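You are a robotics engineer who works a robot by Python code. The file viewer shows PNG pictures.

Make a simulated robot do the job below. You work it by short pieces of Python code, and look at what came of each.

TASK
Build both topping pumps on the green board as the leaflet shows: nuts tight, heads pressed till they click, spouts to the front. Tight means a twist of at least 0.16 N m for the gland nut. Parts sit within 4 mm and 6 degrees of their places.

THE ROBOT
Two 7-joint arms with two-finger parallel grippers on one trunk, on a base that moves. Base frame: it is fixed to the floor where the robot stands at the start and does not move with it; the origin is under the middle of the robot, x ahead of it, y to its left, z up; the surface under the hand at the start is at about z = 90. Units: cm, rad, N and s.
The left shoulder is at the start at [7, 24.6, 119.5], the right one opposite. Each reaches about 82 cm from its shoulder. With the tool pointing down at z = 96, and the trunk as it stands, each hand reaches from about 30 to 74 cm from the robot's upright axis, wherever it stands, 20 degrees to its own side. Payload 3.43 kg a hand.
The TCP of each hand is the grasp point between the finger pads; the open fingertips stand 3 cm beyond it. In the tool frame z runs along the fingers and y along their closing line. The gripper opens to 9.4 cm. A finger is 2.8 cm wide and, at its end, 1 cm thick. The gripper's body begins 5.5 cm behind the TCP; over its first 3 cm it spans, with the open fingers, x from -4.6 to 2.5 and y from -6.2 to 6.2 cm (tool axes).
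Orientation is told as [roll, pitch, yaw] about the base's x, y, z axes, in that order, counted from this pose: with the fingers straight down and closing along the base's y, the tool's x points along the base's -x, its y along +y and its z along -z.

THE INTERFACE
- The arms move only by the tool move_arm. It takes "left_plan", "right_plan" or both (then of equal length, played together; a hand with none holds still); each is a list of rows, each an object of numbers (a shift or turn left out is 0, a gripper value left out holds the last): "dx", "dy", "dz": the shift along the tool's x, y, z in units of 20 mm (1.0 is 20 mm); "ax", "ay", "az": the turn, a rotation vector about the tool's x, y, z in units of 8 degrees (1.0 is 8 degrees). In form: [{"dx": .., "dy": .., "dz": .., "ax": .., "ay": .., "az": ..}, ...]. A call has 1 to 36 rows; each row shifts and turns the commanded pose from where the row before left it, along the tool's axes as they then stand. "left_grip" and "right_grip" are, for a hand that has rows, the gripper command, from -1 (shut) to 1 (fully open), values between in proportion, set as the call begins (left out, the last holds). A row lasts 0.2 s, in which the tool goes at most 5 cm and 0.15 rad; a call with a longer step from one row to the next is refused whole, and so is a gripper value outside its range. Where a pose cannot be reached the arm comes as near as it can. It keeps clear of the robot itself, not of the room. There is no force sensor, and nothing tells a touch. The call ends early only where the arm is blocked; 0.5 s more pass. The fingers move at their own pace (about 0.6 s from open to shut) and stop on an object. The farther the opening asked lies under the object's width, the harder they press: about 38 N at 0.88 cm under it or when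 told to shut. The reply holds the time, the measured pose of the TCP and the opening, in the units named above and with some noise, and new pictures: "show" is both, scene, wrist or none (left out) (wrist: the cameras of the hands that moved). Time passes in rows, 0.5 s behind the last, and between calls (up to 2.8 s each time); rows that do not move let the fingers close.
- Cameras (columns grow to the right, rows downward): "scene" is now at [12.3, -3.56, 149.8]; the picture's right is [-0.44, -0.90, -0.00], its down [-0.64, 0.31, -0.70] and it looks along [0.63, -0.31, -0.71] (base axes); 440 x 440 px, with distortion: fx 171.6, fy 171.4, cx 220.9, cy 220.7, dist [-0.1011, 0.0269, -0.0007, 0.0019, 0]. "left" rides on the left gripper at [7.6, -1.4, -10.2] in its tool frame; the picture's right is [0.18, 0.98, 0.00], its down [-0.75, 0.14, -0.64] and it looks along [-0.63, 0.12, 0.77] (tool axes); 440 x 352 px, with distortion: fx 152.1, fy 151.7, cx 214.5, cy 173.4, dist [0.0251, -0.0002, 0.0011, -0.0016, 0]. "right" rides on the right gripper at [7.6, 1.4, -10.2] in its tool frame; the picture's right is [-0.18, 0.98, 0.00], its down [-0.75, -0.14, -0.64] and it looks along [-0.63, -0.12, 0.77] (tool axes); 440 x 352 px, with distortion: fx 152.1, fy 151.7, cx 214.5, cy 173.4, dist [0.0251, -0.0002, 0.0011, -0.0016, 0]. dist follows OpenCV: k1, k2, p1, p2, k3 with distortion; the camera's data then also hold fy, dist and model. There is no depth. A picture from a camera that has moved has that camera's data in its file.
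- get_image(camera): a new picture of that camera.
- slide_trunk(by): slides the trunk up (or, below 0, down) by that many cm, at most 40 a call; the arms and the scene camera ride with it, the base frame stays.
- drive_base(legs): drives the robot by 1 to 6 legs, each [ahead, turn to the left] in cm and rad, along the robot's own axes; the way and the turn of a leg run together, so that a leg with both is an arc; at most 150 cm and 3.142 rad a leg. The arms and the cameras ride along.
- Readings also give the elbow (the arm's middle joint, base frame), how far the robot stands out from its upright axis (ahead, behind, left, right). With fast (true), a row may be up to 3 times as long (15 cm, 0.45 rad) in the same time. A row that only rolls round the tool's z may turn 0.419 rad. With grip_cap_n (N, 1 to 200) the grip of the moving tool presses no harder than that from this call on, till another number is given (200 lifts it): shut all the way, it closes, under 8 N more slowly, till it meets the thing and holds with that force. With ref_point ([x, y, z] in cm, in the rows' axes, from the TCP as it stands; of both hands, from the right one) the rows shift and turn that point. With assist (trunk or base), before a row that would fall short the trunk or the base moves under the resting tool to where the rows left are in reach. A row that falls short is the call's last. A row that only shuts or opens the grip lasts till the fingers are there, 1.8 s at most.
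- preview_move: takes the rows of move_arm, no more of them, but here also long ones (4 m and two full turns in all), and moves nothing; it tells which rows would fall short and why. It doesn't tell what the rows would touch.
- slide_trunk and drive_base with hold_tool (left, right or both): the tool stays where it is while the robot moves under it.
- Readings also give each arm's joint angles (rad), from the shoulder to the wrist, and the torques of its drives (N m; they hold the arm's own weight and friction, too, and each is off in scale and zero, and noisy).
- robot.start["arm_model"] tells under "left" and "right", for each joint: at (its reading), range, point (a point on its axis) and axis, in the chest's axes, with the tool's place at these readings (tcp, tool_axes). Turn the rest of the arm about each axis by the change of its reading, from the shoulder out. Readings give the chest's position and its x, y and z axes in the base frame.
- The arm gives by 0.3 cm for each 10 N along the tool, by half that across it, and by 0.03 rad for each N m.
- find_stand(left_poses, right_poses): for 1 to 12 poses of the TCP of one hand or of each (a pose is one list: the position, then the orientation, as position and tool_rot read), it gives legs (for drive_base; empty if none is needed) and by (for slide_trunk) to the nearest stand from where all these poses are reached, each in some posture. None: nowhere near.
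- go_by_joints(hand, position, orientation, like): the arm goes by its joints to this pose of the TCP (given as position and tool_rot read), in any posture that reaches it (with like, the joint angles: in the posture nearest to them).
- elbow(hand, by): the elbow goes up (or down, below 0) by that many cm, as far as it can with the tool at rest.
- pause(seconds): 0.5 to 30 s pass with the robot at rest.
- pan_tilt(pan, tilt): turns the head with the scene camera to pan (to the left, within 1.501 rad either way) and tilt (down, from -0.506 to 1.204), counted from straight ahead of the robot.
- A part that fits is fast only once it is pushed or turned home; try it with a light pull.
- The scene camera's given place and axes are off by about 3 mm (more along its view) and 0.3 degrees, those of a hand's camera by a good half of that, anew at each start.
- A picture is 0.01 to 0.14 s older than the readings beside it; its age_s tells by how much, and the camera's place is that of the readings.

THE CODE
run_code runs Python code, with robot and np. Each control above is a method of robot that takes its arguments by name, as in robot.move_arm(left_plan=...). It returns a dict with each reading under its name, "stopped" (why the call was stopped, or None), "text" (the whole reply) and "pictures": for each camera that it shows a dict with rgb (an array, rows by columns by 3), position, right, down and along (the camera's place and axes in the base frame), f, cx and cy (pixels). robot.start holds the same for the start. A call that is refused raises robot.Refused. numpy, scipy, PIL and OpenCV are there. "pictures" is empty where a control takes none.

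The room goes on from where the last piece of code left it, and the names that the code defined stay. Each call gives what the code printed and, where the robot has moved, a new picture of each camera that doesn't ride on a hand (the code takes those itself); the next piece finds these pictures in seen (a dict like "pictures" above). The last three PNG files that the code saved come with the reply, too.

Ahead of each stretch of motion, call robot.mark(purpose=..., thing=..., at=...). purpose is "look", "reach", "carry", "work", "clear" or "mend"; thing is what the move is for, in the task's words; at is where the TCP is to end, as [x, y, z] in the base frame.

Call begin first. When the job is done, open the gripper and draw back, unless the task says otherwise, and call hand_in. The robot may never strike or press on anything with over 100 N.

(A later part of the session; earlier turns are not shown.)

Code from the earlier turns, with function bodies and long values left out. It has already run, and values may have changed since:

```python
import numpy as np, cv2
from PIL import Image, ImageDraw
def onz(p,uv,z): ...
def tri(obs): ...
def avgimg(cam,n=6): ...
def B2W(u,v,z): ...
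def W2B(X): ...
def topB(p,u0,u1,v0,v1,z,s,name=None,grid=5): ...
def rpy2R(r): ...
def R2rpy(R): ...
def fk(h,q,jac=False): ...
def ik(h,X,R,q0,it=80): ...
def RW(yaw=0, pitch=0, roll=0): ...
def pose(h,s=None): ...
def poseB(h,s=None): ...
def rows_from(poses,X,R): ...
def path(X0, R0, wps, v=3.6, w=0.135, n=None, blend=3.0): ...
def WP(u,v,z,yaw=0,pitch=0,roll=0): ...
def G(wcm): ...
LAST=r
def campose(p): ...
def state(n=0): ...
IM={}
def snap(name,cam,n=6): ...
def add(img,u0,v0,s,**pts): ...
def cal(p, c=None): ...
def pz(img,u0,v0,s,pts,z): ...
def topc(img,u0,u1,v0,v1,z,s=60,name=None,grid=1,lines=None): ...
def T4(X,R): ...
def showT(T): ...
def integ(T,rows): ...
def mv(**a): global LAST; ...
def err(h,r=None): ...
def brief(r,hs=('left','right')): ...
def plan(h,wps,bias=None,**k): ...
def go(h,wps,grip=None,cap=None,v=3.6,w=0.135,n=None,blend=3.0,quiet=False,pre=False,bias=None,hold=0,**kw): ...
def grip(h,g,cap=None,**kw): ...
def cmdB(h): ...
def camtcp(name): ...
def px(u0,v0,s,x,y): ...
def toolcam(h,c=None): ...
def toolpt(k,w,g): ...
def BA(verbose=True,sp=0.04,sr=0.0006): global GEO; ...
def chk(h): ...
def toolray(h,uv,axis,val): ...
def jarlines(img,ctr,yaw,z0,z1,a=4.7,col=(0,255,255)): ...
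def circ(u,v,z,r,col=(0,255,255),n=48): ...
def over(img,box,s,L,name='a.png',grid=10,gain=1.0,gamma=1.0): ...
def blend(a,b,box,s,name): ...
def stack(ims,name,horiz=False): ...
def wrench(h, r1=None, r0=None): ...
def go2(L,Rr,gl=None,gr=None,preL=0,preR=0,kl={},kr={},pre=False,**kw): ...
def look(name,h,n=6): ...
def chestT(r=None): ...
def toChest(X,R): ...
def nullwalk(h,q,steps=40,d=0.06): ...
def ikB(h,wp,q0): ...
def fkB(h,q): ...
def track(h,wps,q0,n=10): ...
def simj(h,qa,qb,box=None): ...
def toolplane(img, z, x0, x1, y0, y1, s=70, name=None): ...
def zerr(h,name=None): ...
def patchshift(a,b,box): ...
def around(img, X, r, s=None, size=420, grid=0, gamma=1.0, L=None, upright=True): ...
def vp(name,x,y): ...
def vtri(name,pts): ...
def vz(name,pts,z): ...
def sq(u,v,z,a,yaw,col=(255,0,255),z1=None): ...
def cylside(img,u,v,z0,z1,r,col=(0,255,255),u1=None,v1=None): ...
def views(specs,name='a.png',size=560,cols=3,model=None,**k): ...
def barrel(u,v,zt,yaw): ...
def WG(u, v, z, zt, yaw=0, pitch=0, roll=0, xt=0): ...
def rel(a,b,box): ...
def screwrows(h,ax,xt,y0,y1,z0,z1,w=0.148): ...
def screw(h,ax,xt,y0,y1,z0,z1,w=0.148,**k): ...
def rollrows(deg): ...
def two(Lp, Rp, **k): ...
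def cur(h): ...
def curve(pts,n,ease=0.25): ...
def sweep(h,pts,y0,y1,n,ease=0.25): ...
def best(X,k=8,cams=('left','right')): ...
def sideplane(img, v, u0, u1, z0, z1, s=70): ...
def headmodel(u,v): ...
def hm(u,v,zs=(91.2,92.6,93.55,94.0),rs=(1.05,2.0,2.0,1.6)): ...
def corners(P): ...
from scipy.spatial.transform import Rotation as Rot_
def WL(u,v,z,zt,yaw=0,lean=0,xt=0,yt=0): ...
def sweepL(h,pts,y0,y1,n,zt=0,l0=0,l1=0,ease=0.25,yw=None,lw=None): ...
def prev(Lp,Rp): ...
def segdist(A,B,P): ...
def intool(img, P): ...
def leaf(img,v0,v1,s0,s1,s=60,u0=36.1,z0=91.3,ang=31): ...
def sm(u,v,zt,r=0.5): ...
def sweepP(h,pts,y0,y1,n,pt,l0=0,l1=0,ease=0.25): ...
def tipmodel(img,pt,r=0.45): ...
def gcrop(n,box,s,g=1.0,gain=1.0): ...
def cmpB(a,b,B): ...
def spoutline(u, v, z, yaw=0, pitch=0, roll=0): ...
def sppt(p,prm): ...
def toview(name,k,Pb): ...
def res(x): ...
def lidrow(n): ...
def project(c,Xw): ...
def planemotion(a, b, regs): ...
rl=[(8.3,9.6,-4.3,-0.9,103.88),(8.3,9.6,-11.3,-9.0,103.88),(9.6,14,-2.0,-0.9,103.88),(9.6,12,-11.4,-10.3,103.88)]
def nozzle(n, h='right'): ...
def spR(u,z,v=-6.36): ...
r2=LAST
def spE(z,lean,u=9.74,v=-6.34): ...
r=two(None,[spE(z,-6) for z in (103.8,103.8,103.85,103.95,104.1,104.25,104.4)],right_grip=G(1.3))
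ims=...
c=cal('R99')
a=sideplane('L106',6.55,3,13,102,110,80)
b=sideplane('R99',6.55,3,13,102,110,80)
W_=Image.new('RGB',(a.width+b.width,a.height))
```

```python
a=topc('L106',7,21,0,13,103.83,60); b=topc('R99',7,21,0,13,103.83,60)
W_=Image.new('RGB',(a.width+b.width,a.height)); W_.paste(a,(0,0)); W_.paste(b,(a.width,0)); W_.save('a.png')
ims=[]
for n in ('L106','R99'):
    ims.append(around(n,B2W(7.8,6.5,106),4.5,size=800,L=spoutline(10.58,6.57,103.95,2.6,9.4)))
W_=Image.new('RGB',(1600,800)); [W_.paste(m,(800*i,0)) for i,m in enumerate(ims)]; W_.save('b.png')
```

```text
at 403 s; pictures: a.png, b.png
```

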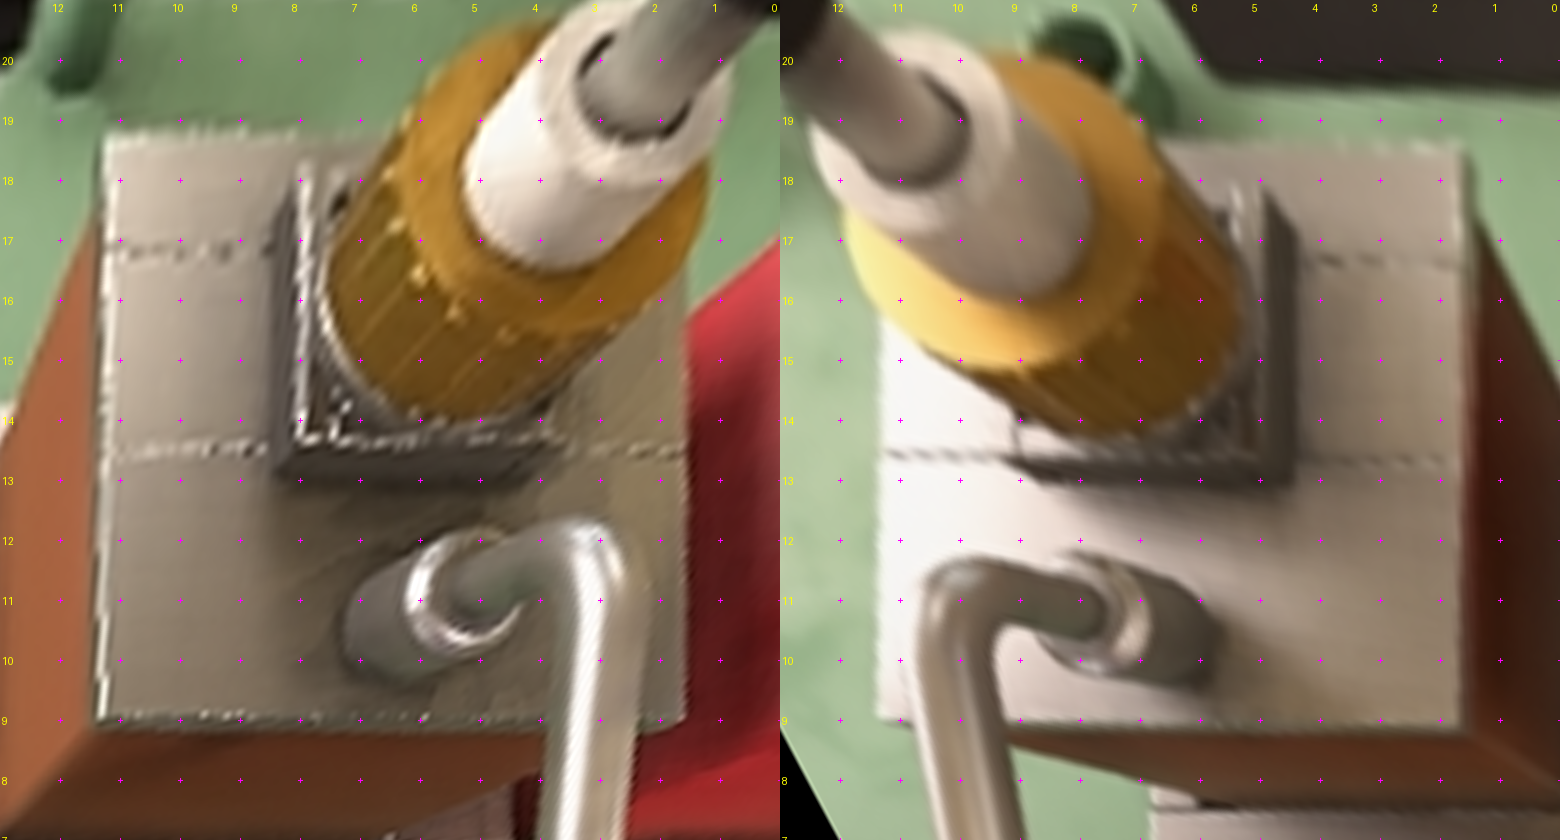

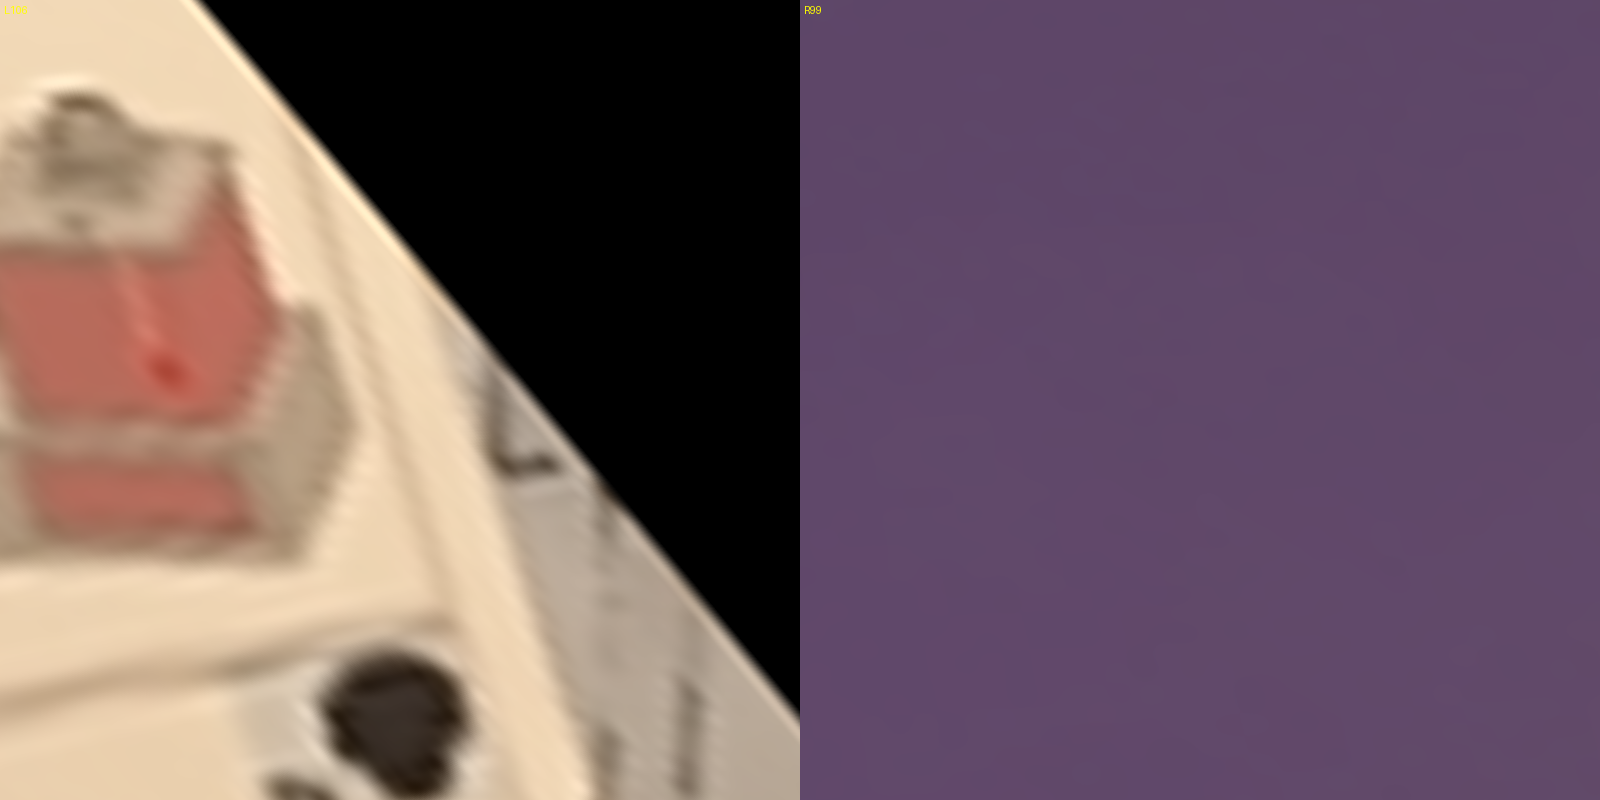

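```python
names=['R87','R88','R89','R90','R91','R92','R93','R94','R95','R96','R97','R98','R99']
ims=[Image.fromarray(IM[n]['rgb'].astype('uint8')).crop((180,50,230,170)).resize((250,600),Image.BICUBIC) for n in names]
W_=Image.new('RGB',(250*7,1200))
for i,m in enumerate(ims):
    ImageDraw.Draw(m).text((4,4),names[i],fill=(255,255,0)); W_.paste(m,(250*(i%7),600*(i//7)))
W_.save('a.png')
def tiprow(c,u,v,z,yaw,pitch):
    R=Rot_.from_euler('ZYX',[yaw,-pitch,0],degrees=True).as_matrix()
    a=np.linspace(0,2*np.pi,120)
    C=np.c_[0.45*np.cos(a)*0.93-5.85,0.45*np.sin(a),2.25-0.45*np.cos(a)*0.37]
    piv=np.array([-0.9,0,0])
    Q=(C-piv)@R.T+piv+[u,v,z]
    uv=project(c,np.array([B2W(*q) for q in Q])); return uv[:,1].min()
def ptrow(c,p,u,v,z,yaw,pitch):
    R=Rot_.from_euler('ZYX',[yaw,-pitch,0],degrees=True).as_matrix(); piv=np.array([-0.9,0,0])
    q=(np.array(p)-piv)@R.T+piv+[u,v,z]
    return project(c,np.array([B2W(*q)]))[0]
for ref,grp in (('R88',names[:8]),('R95',names[8:])):
    c=cal(ref)
    for n in grp:
        d=planemotion(ref,n,rl)[:3] if n!=ref else np.zeros(3)
        row=nozzle(n)[1]
        out=[]
        for pitch in (0,4.7,9.4):
            us=np.linspace(10,11.2,25); rs=[tiprow(c,u+d[0],-6.25+d[1],103.88+d[2],-1.4,pitch) for u in us]
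            out.append(round(float(np.interp(row,rs,us)),3))
        print(n,row,d,'base u if pitch 0/4.7/9.4:',out)
```

```text
R87 75.81 [ 0.08   0.003 -0.054] base u if pitch 0/4.7/9.4: [10.651, 10.893, 11.1]
R88 72.69 [0. 0. 0.] base u if pitch 0/4.7/9.4: [10.543, 10.779, 10.979]
R89 72.19 [-0.011  0.002 -0.014] base u if pitch 0/4.7/9.4: [10.528, 10.763, 10.962]
R90 67.06 [-0.03  -0.007 -0.083] base u if pitch 0/4.7/9.4: [10.266, 10.491, 10.679]
R91 62.06 [-0.063 -0.023 -0.211] base u if pitch 0/4.7/9.4: [10.036, 10.251, 10.429]
R92 62.56 [-0.056 -0.018 -0.095] base u if pitch 0/4.7/9.4: [10.048, 10.264, 10.443]
R93 65.31 [-0.086 -0.017 -0.087] base u if pitch 0/4.7/9.4: [10.225, 10.446, 10.631]
R94 65.31 [-0.095 -0.025 -0.074] base u if pitch 0/4.7/9.4: [10.231, 10.452, 10.637]
R95 65.56 [0. 0. 0.] base u if pitch 0/4.7/9.4: [10.562, 10.736, 10.873]
R96 65.69 [ 0.026 -0.014  0.058] base u if pitch 0/4.7/9.4: [10.541, 10.716, 10.853]
R97 65.69 [ 0.027 -0.015  0.04 ] base u if pitch 0/4.7/9.4: [10.54, 10.715, 10.852]
R98 58.31 [-0.038  0.021 -0.305] base u if pitch 0/4.7/9.4: [10.189, 10.349, 10.472]
R99 58.44 [-0.038  0.022 -0.306] base u if pitch 0/4.7/9.4: [10.196, 10.357, 10.48]
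at 403 s; pictures: a.png
```

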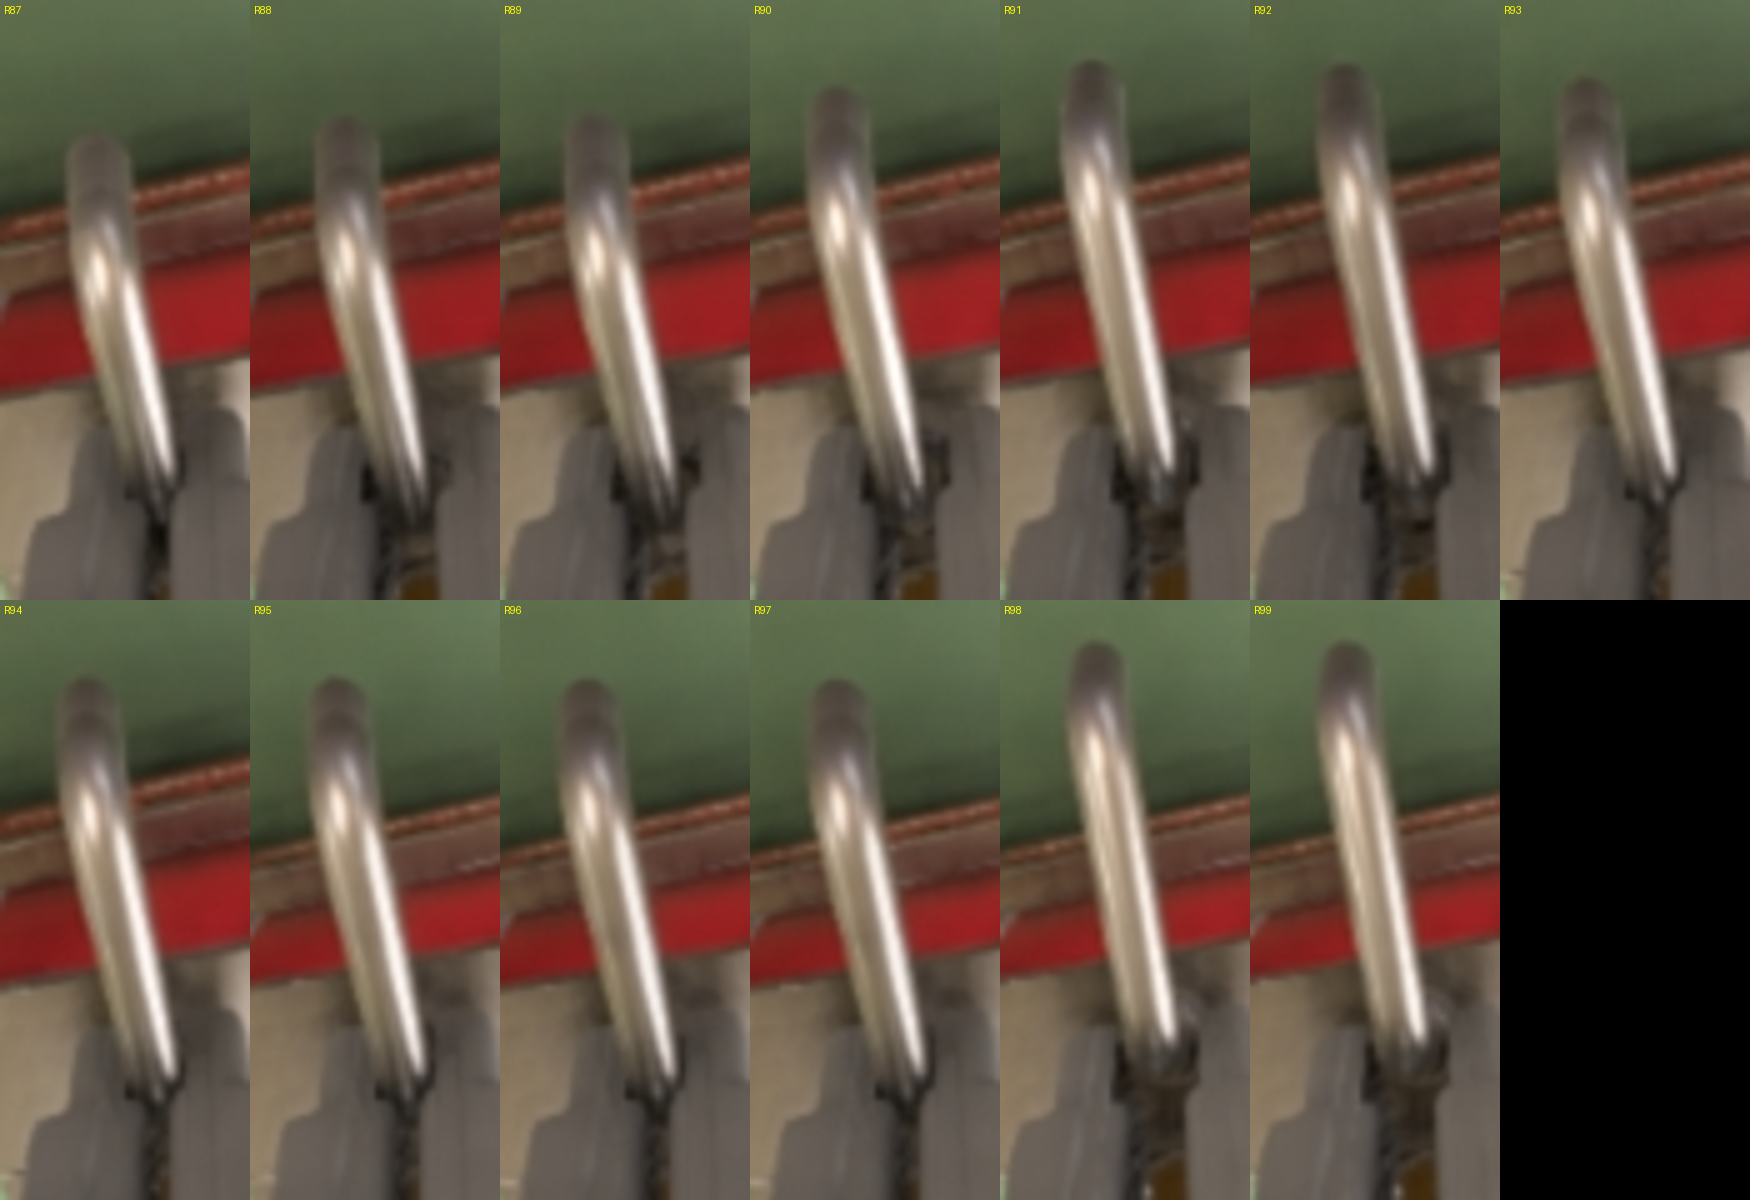

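```python
from scipy.ndimage import map_coordinates as mc
def side_edges(n,v,us,zlo,zhi):
    c=cal(n); I=IM[n]['rgb'].astype(float); zs=np.arange(zlo,zhi,0.01); out=[]
    for u in us:
        uv=project(c,np.array([B2W(u,v,z) for z in zs])); out.append(np.stack([mc(I[...,k],[uv[:,1],uv[:,0]],order=3) for k in range(3)],1))
    return zs,np.array(out)
def slope(n,v,us,zc,half,s0):
    # slope that best lines up the tube's cross profiles
    zs,P=side_edges(n,v,us,zc-1.5,zc+1.5); best=None
    for s in np.arange(s0-5,s0+5,0.1):
        t=np.arange(-half,half,0.02); Q=np.array([[np.interp(zc+t+(u-us.mean())*np.tan(np.radians(s)),zs,p[:,k]) for k in range(3)] for u,p in zip(us,P)])
        Q=np.diff(Q,axis=2); e=Q.var(0).mean()
        if best is None or e<best[0]: best=(e,s)
    return round(best[1],2)
us=np.arange(5.8,8.3,0.05)
sL=slope('L106',6.55,us,107.75,0.4,6); sR=slope('R99',6.55,us,107.3,0.55,12)
kL=(120.72-107.6)/(17.58-6.55); kR=(119.63-107.6)/(6.55+4.79)
yaw=(sR-sL)/(kL+kR); print(sL,sR,kL,kR,'yaw',yaw,'pitch',sL+kL*yaw)
ims=[around(n,(7.8,6.5,106),4.5,size=800,L=spoutline(10.5,6.55,104.0,yaw,sL+kL*yaw)) for n in ('L106','R99')]
W_=Image.new('RGB',(1600,800)); [W_.paste(m,(800*i,0)) for i,m in enumerate(ims)]; W_.save('b.png')
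```

```text
8.1 11.8 1.1894832275611975 1.060846560846561 yaw 1.6442034492277553 pitch 10.055752425554683
at 403 s; pictures: b.png
```

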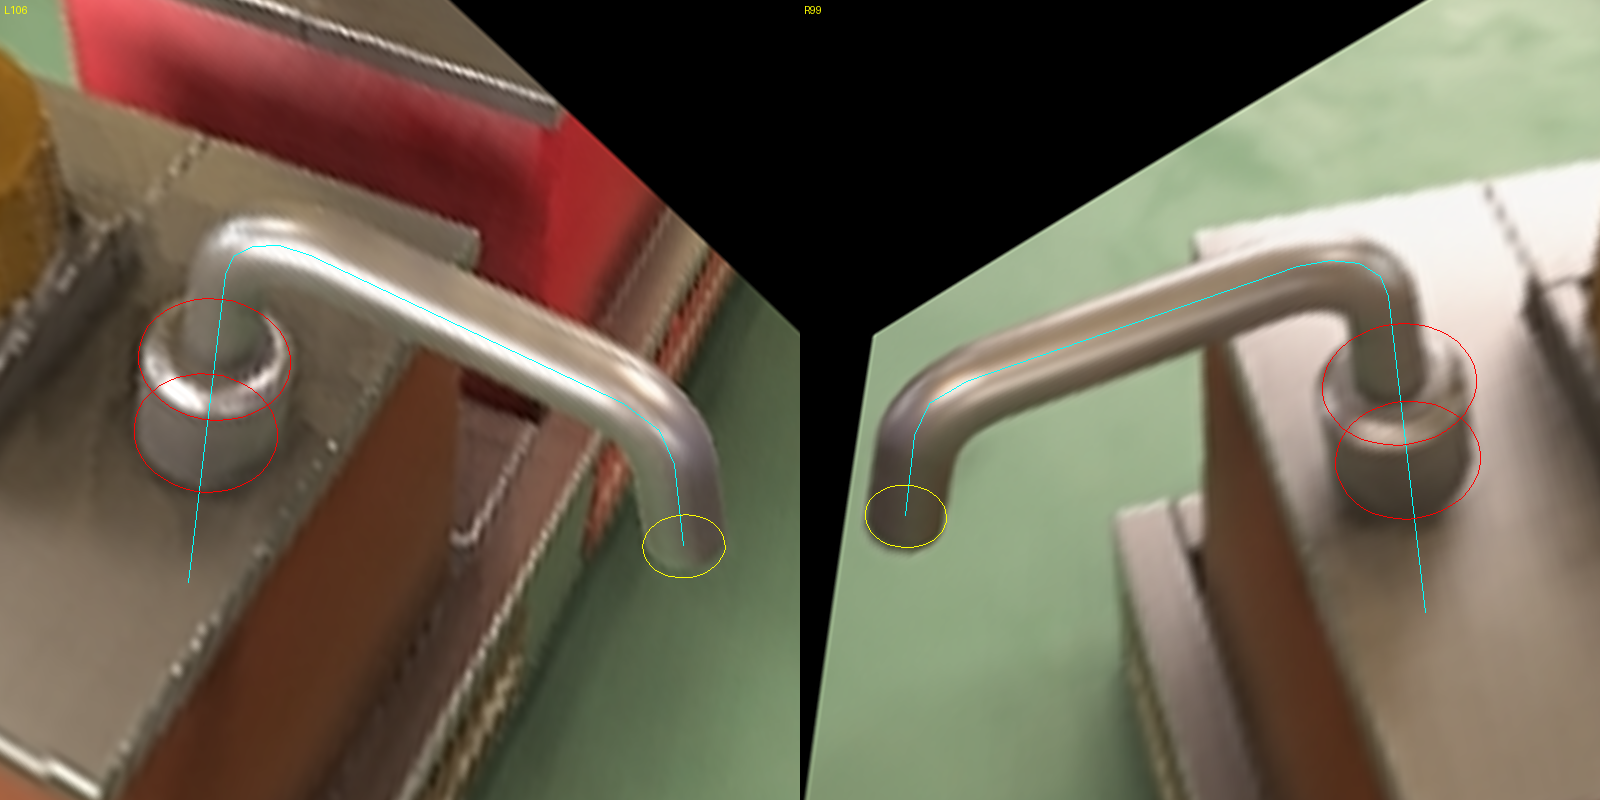

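```python
p0=cmdB('right')[0]; print(p0)
Rp=[WL(10.95,-6.33,109.5,0,-1.2,-5.5),WL(10.8,-6.33,110.5,0,-1.1,-4.5),WL(10.6,-6.4,111.8,0,-1,-3),WL(10.3,-6.9,113.0,0,-0.8,-1.5),WL(10.0,-8.4,113.9,0,-0.5,-0.5),
    WL(9.6,-11,114.5,0,0,0),WL(9.1,-14,115,0,0,0),WL(8.6,-17,115.4,0,0,0),WL(8.2,-19.5,115.7,0,0,0),WL(8,-21,115.9,0,0,0),WL(8,-21.5,116,0,0,0)]
t=(1-np.cos(np.pi*np.arange(1,12)/11))/2
Lp=[WL(10-2*a,19+2.5*a,110.5+5.5*a,0,0,0) for a in t]
print(prev(Lp,Rp))
```

```text
[ 11.01  -6.37 109.03]
left 11 max step 0.91 cm 0.000 rad
right 11 max step 3.08 cm 0.026 rad
every row is in reach
None
at 403 s; pictures: scene
```

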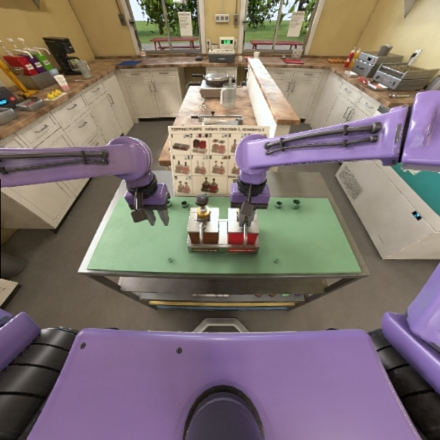

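```python
robot.mark(purpose='clear',thing='spouts',at=list(map(float,Rp[-1][0])))
r=two(Lp,Rp,left_grip=1,right_grip=1)
brief(r); print(r['stopped'])
look('L107','left',10); look('R100','right',10); snap('S42','scene',10)
a=sideplane('R100',-6.25,3,19,101,115,55); b=sideplane('L107',6.55,3,19,101,115,55)
W_=Image.new('RGB',(a.width+b.width,a.height)); W_.paste(a,(0,0)); W_.paste(b,(a.width,0)); W_.save('a.png')
W_=Image.new('RGB',(1760,704))
for i,n in enumerate(('L107','R100')): W_.paste(Image.fromarray(IM[n]['rgb'].astype('uint8')).resize((880,704),Image.BICUBIC),(880*i,0))
W_.save('b.png')
Image.fromarray(IM['S42']['rgb'].astype('uint8')).crop((70,110,380,300)).resize((1550,950),Image.BICUBIC).save('c.png')
```

```text
left [  8.11  21.61 115.85] [-0.1  -0.06 -0.06] w 9.4 | meas-cmd [ 0.11  0.11 -0.15] [-0.06  0.06 -0.1 ] | q [ 2.72  0.88  0.78  2.1  -0.37 -1.75  1.43]
right [  8.09 -21.39 115.81] [-0.04  0.    0.23] w 9.35 | meas-cmd [ 0.09  0.11 -0.19] [ 0.23 -0.   -0.04] | q [ 2.74  0.93  0.77  2.12 -0.38 -1.79  1.46]
None
L107 cam-tcp [  8.02  21.38 115.88] [-0.12 -0.07 -0.21] cam-cmd [ 0.02 -0.12 -0.12] [-0.12 -0.07 -0.21]
R100 cam-tcp [  8.04 -21.38 115.99] [-0.06 -0.01  0.1 ] cam-cmd [ 0.04  0.12 -0.01] [-0.06 -0.01  0.1 ]
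at 406 s; pictures: scene, a.png, b.png, c.png
```

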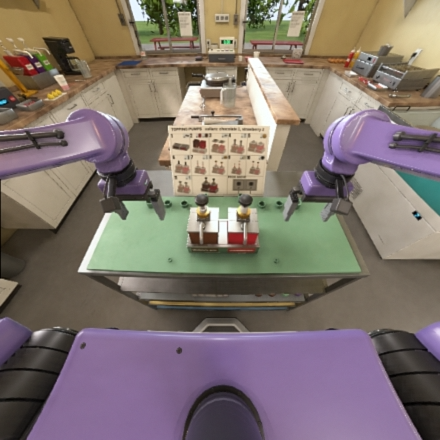

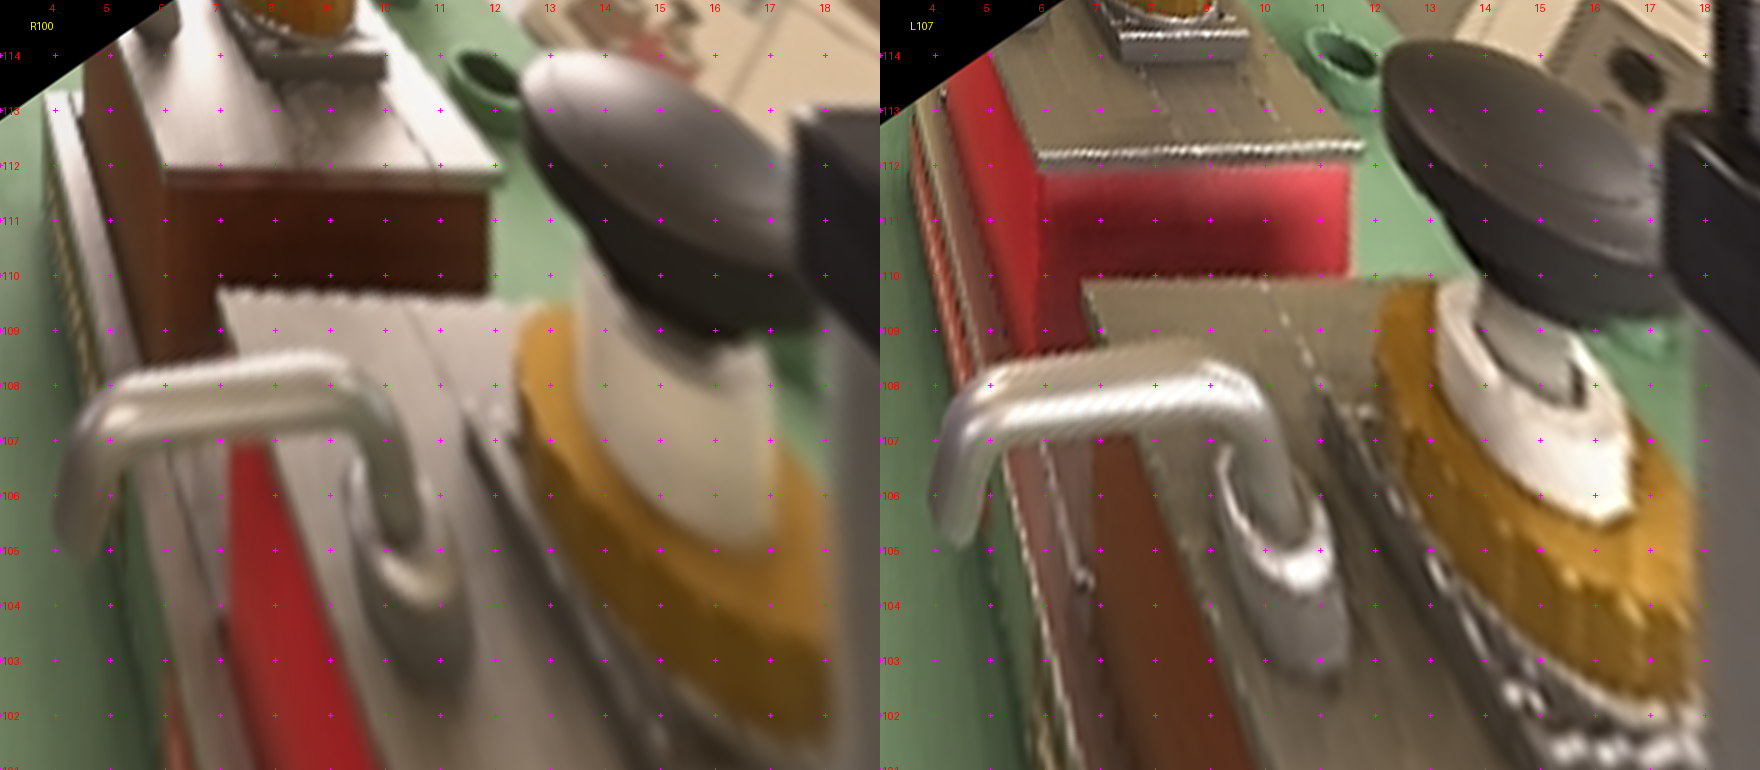

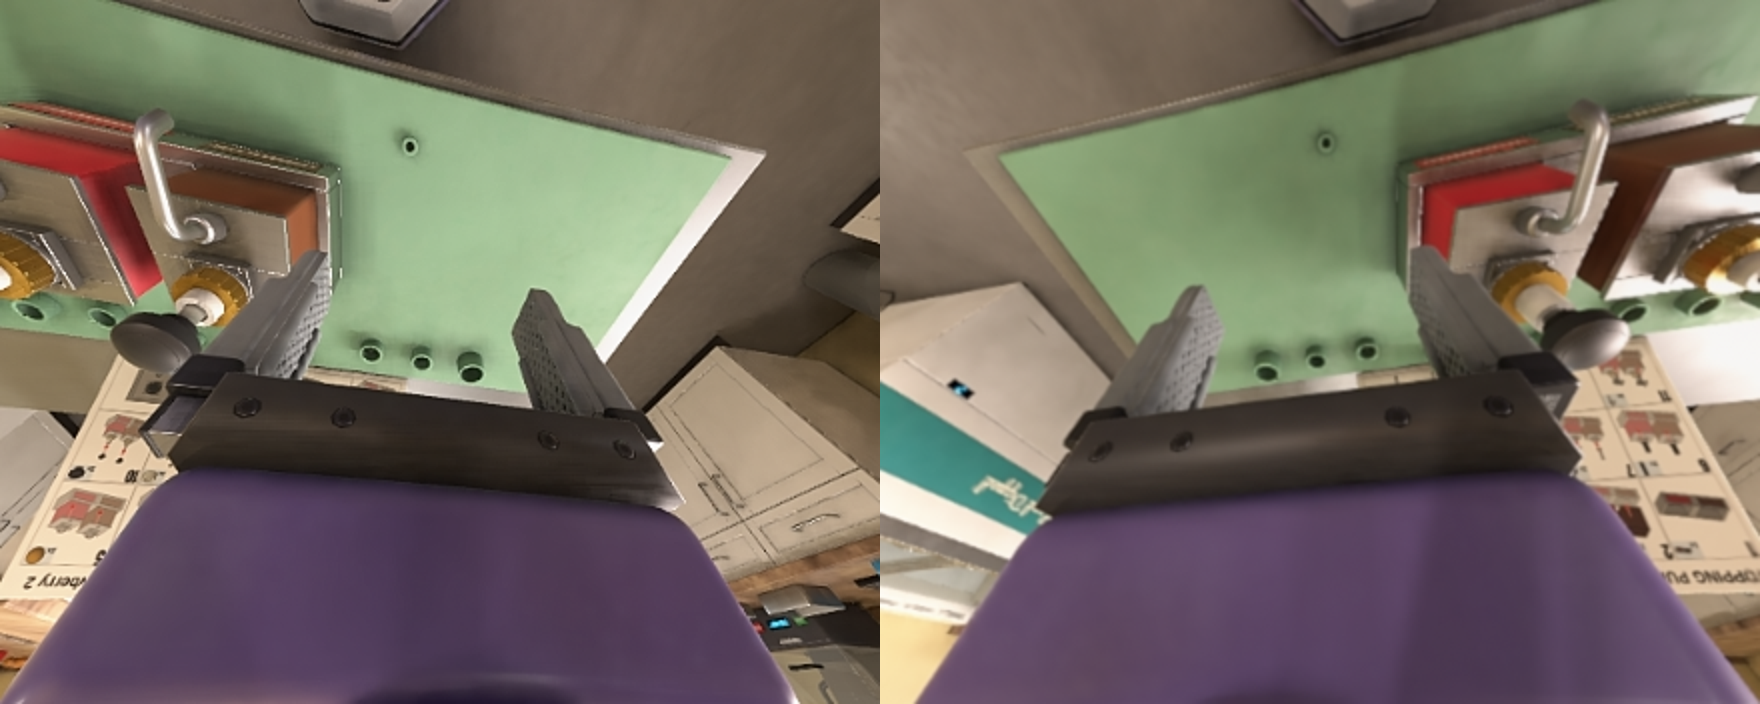

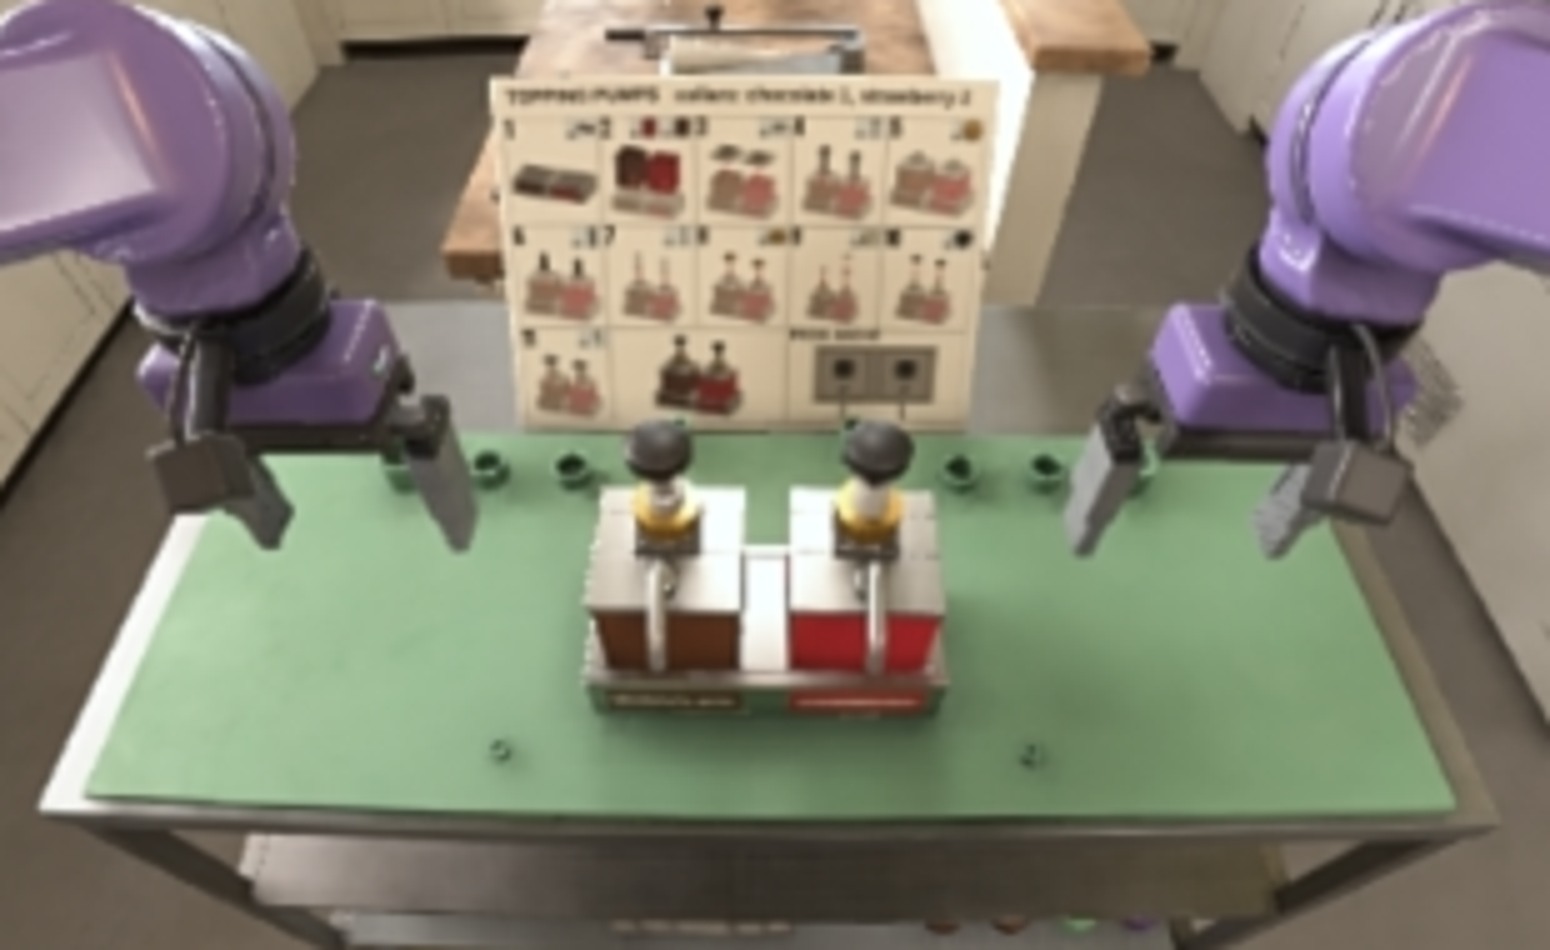

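```python
t=Image.open('lf.png').crop((0,0,560,520))
P=np.array([(9,-1.5,103.85),(9,-11.2,103.85),(18.7,-11.2,103.85),(9,11.3,103.85),(9,1.5,103.85),(18.7,1.5,103.85),(15,6.4,112.2),(15,-6.4,112.2)])
q=np.array([(243,331),(333,352),(378,314),(108,309),(197,328),(246,290),(182,215),(313,238)],float)
A=np.c_[P,np.ones(len(P))]; M=np.linalg.lstsq(A,q,rcond=None)[0]; print(np.round(A@M-q,1),np.round(M,2))
s=4; box=(80,180,400,400)
im=t.crop(box).resize(((box[2]-box[0])*s,(box[3]-box[1])*s),Image.BICUBIC); im0=im.copy(); d=ImageDraw.Draw(im)
for v in (6.4,-6.4):
    for L_,col in spoutline(10.6,v,103.85,0,0):
        B=np.array([W2B(x) for x in L_]); xy=(np.c_[B,np.ones(len(B))]@M-box[:2])*s
        d.line([tuple(p) for p in xy],fill=col,width=1)
im.save('a.png'); im0.save('b.png')
```

```text
[[-7.2  1.9]
 [ 1.5 -1. ]
 [-1.4 -0.1]
 [-2.5 -0.1]
 [ 8.2 -0.8]
 [ 1.4  0.1]
 [ 0.4 -0.5]
 [-0.4  0.5]] [[   4.34   -3.83]
 [ -10.18   -1.87]
 [   0.11   -9.65]
 [ 169.78 1366.61]]
at 406 s; pictures: a.png, b.png
```

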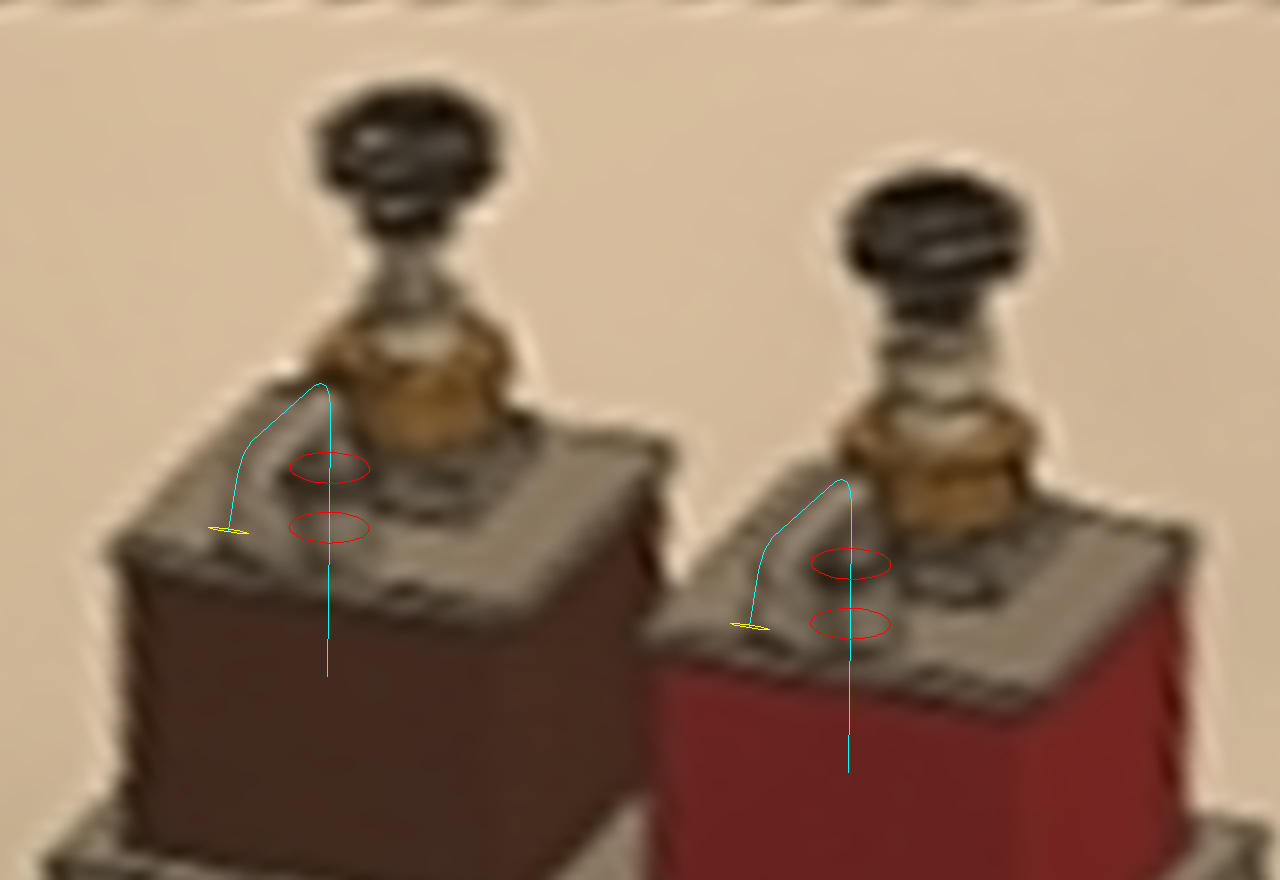

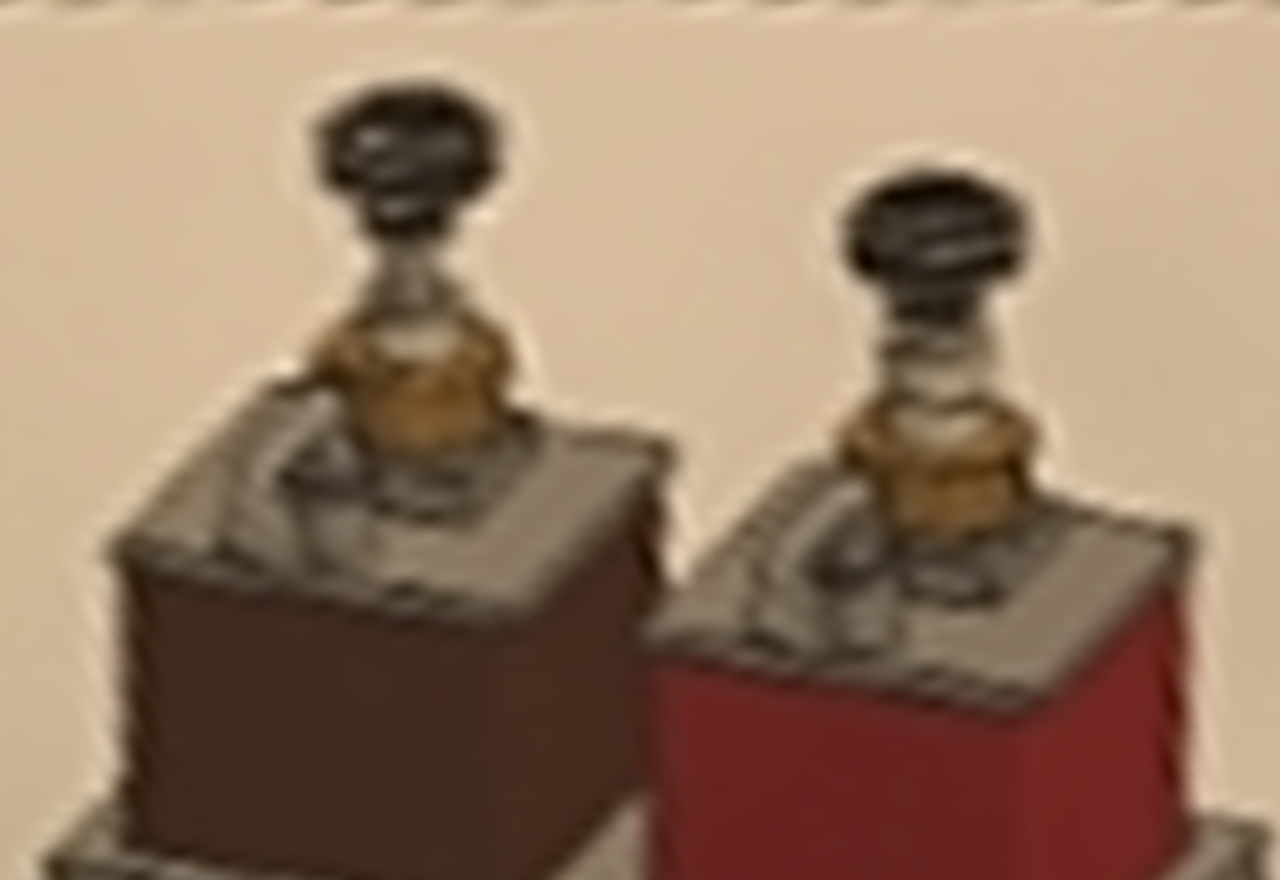

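Request:
hand_in()

```text
Handed in.
```

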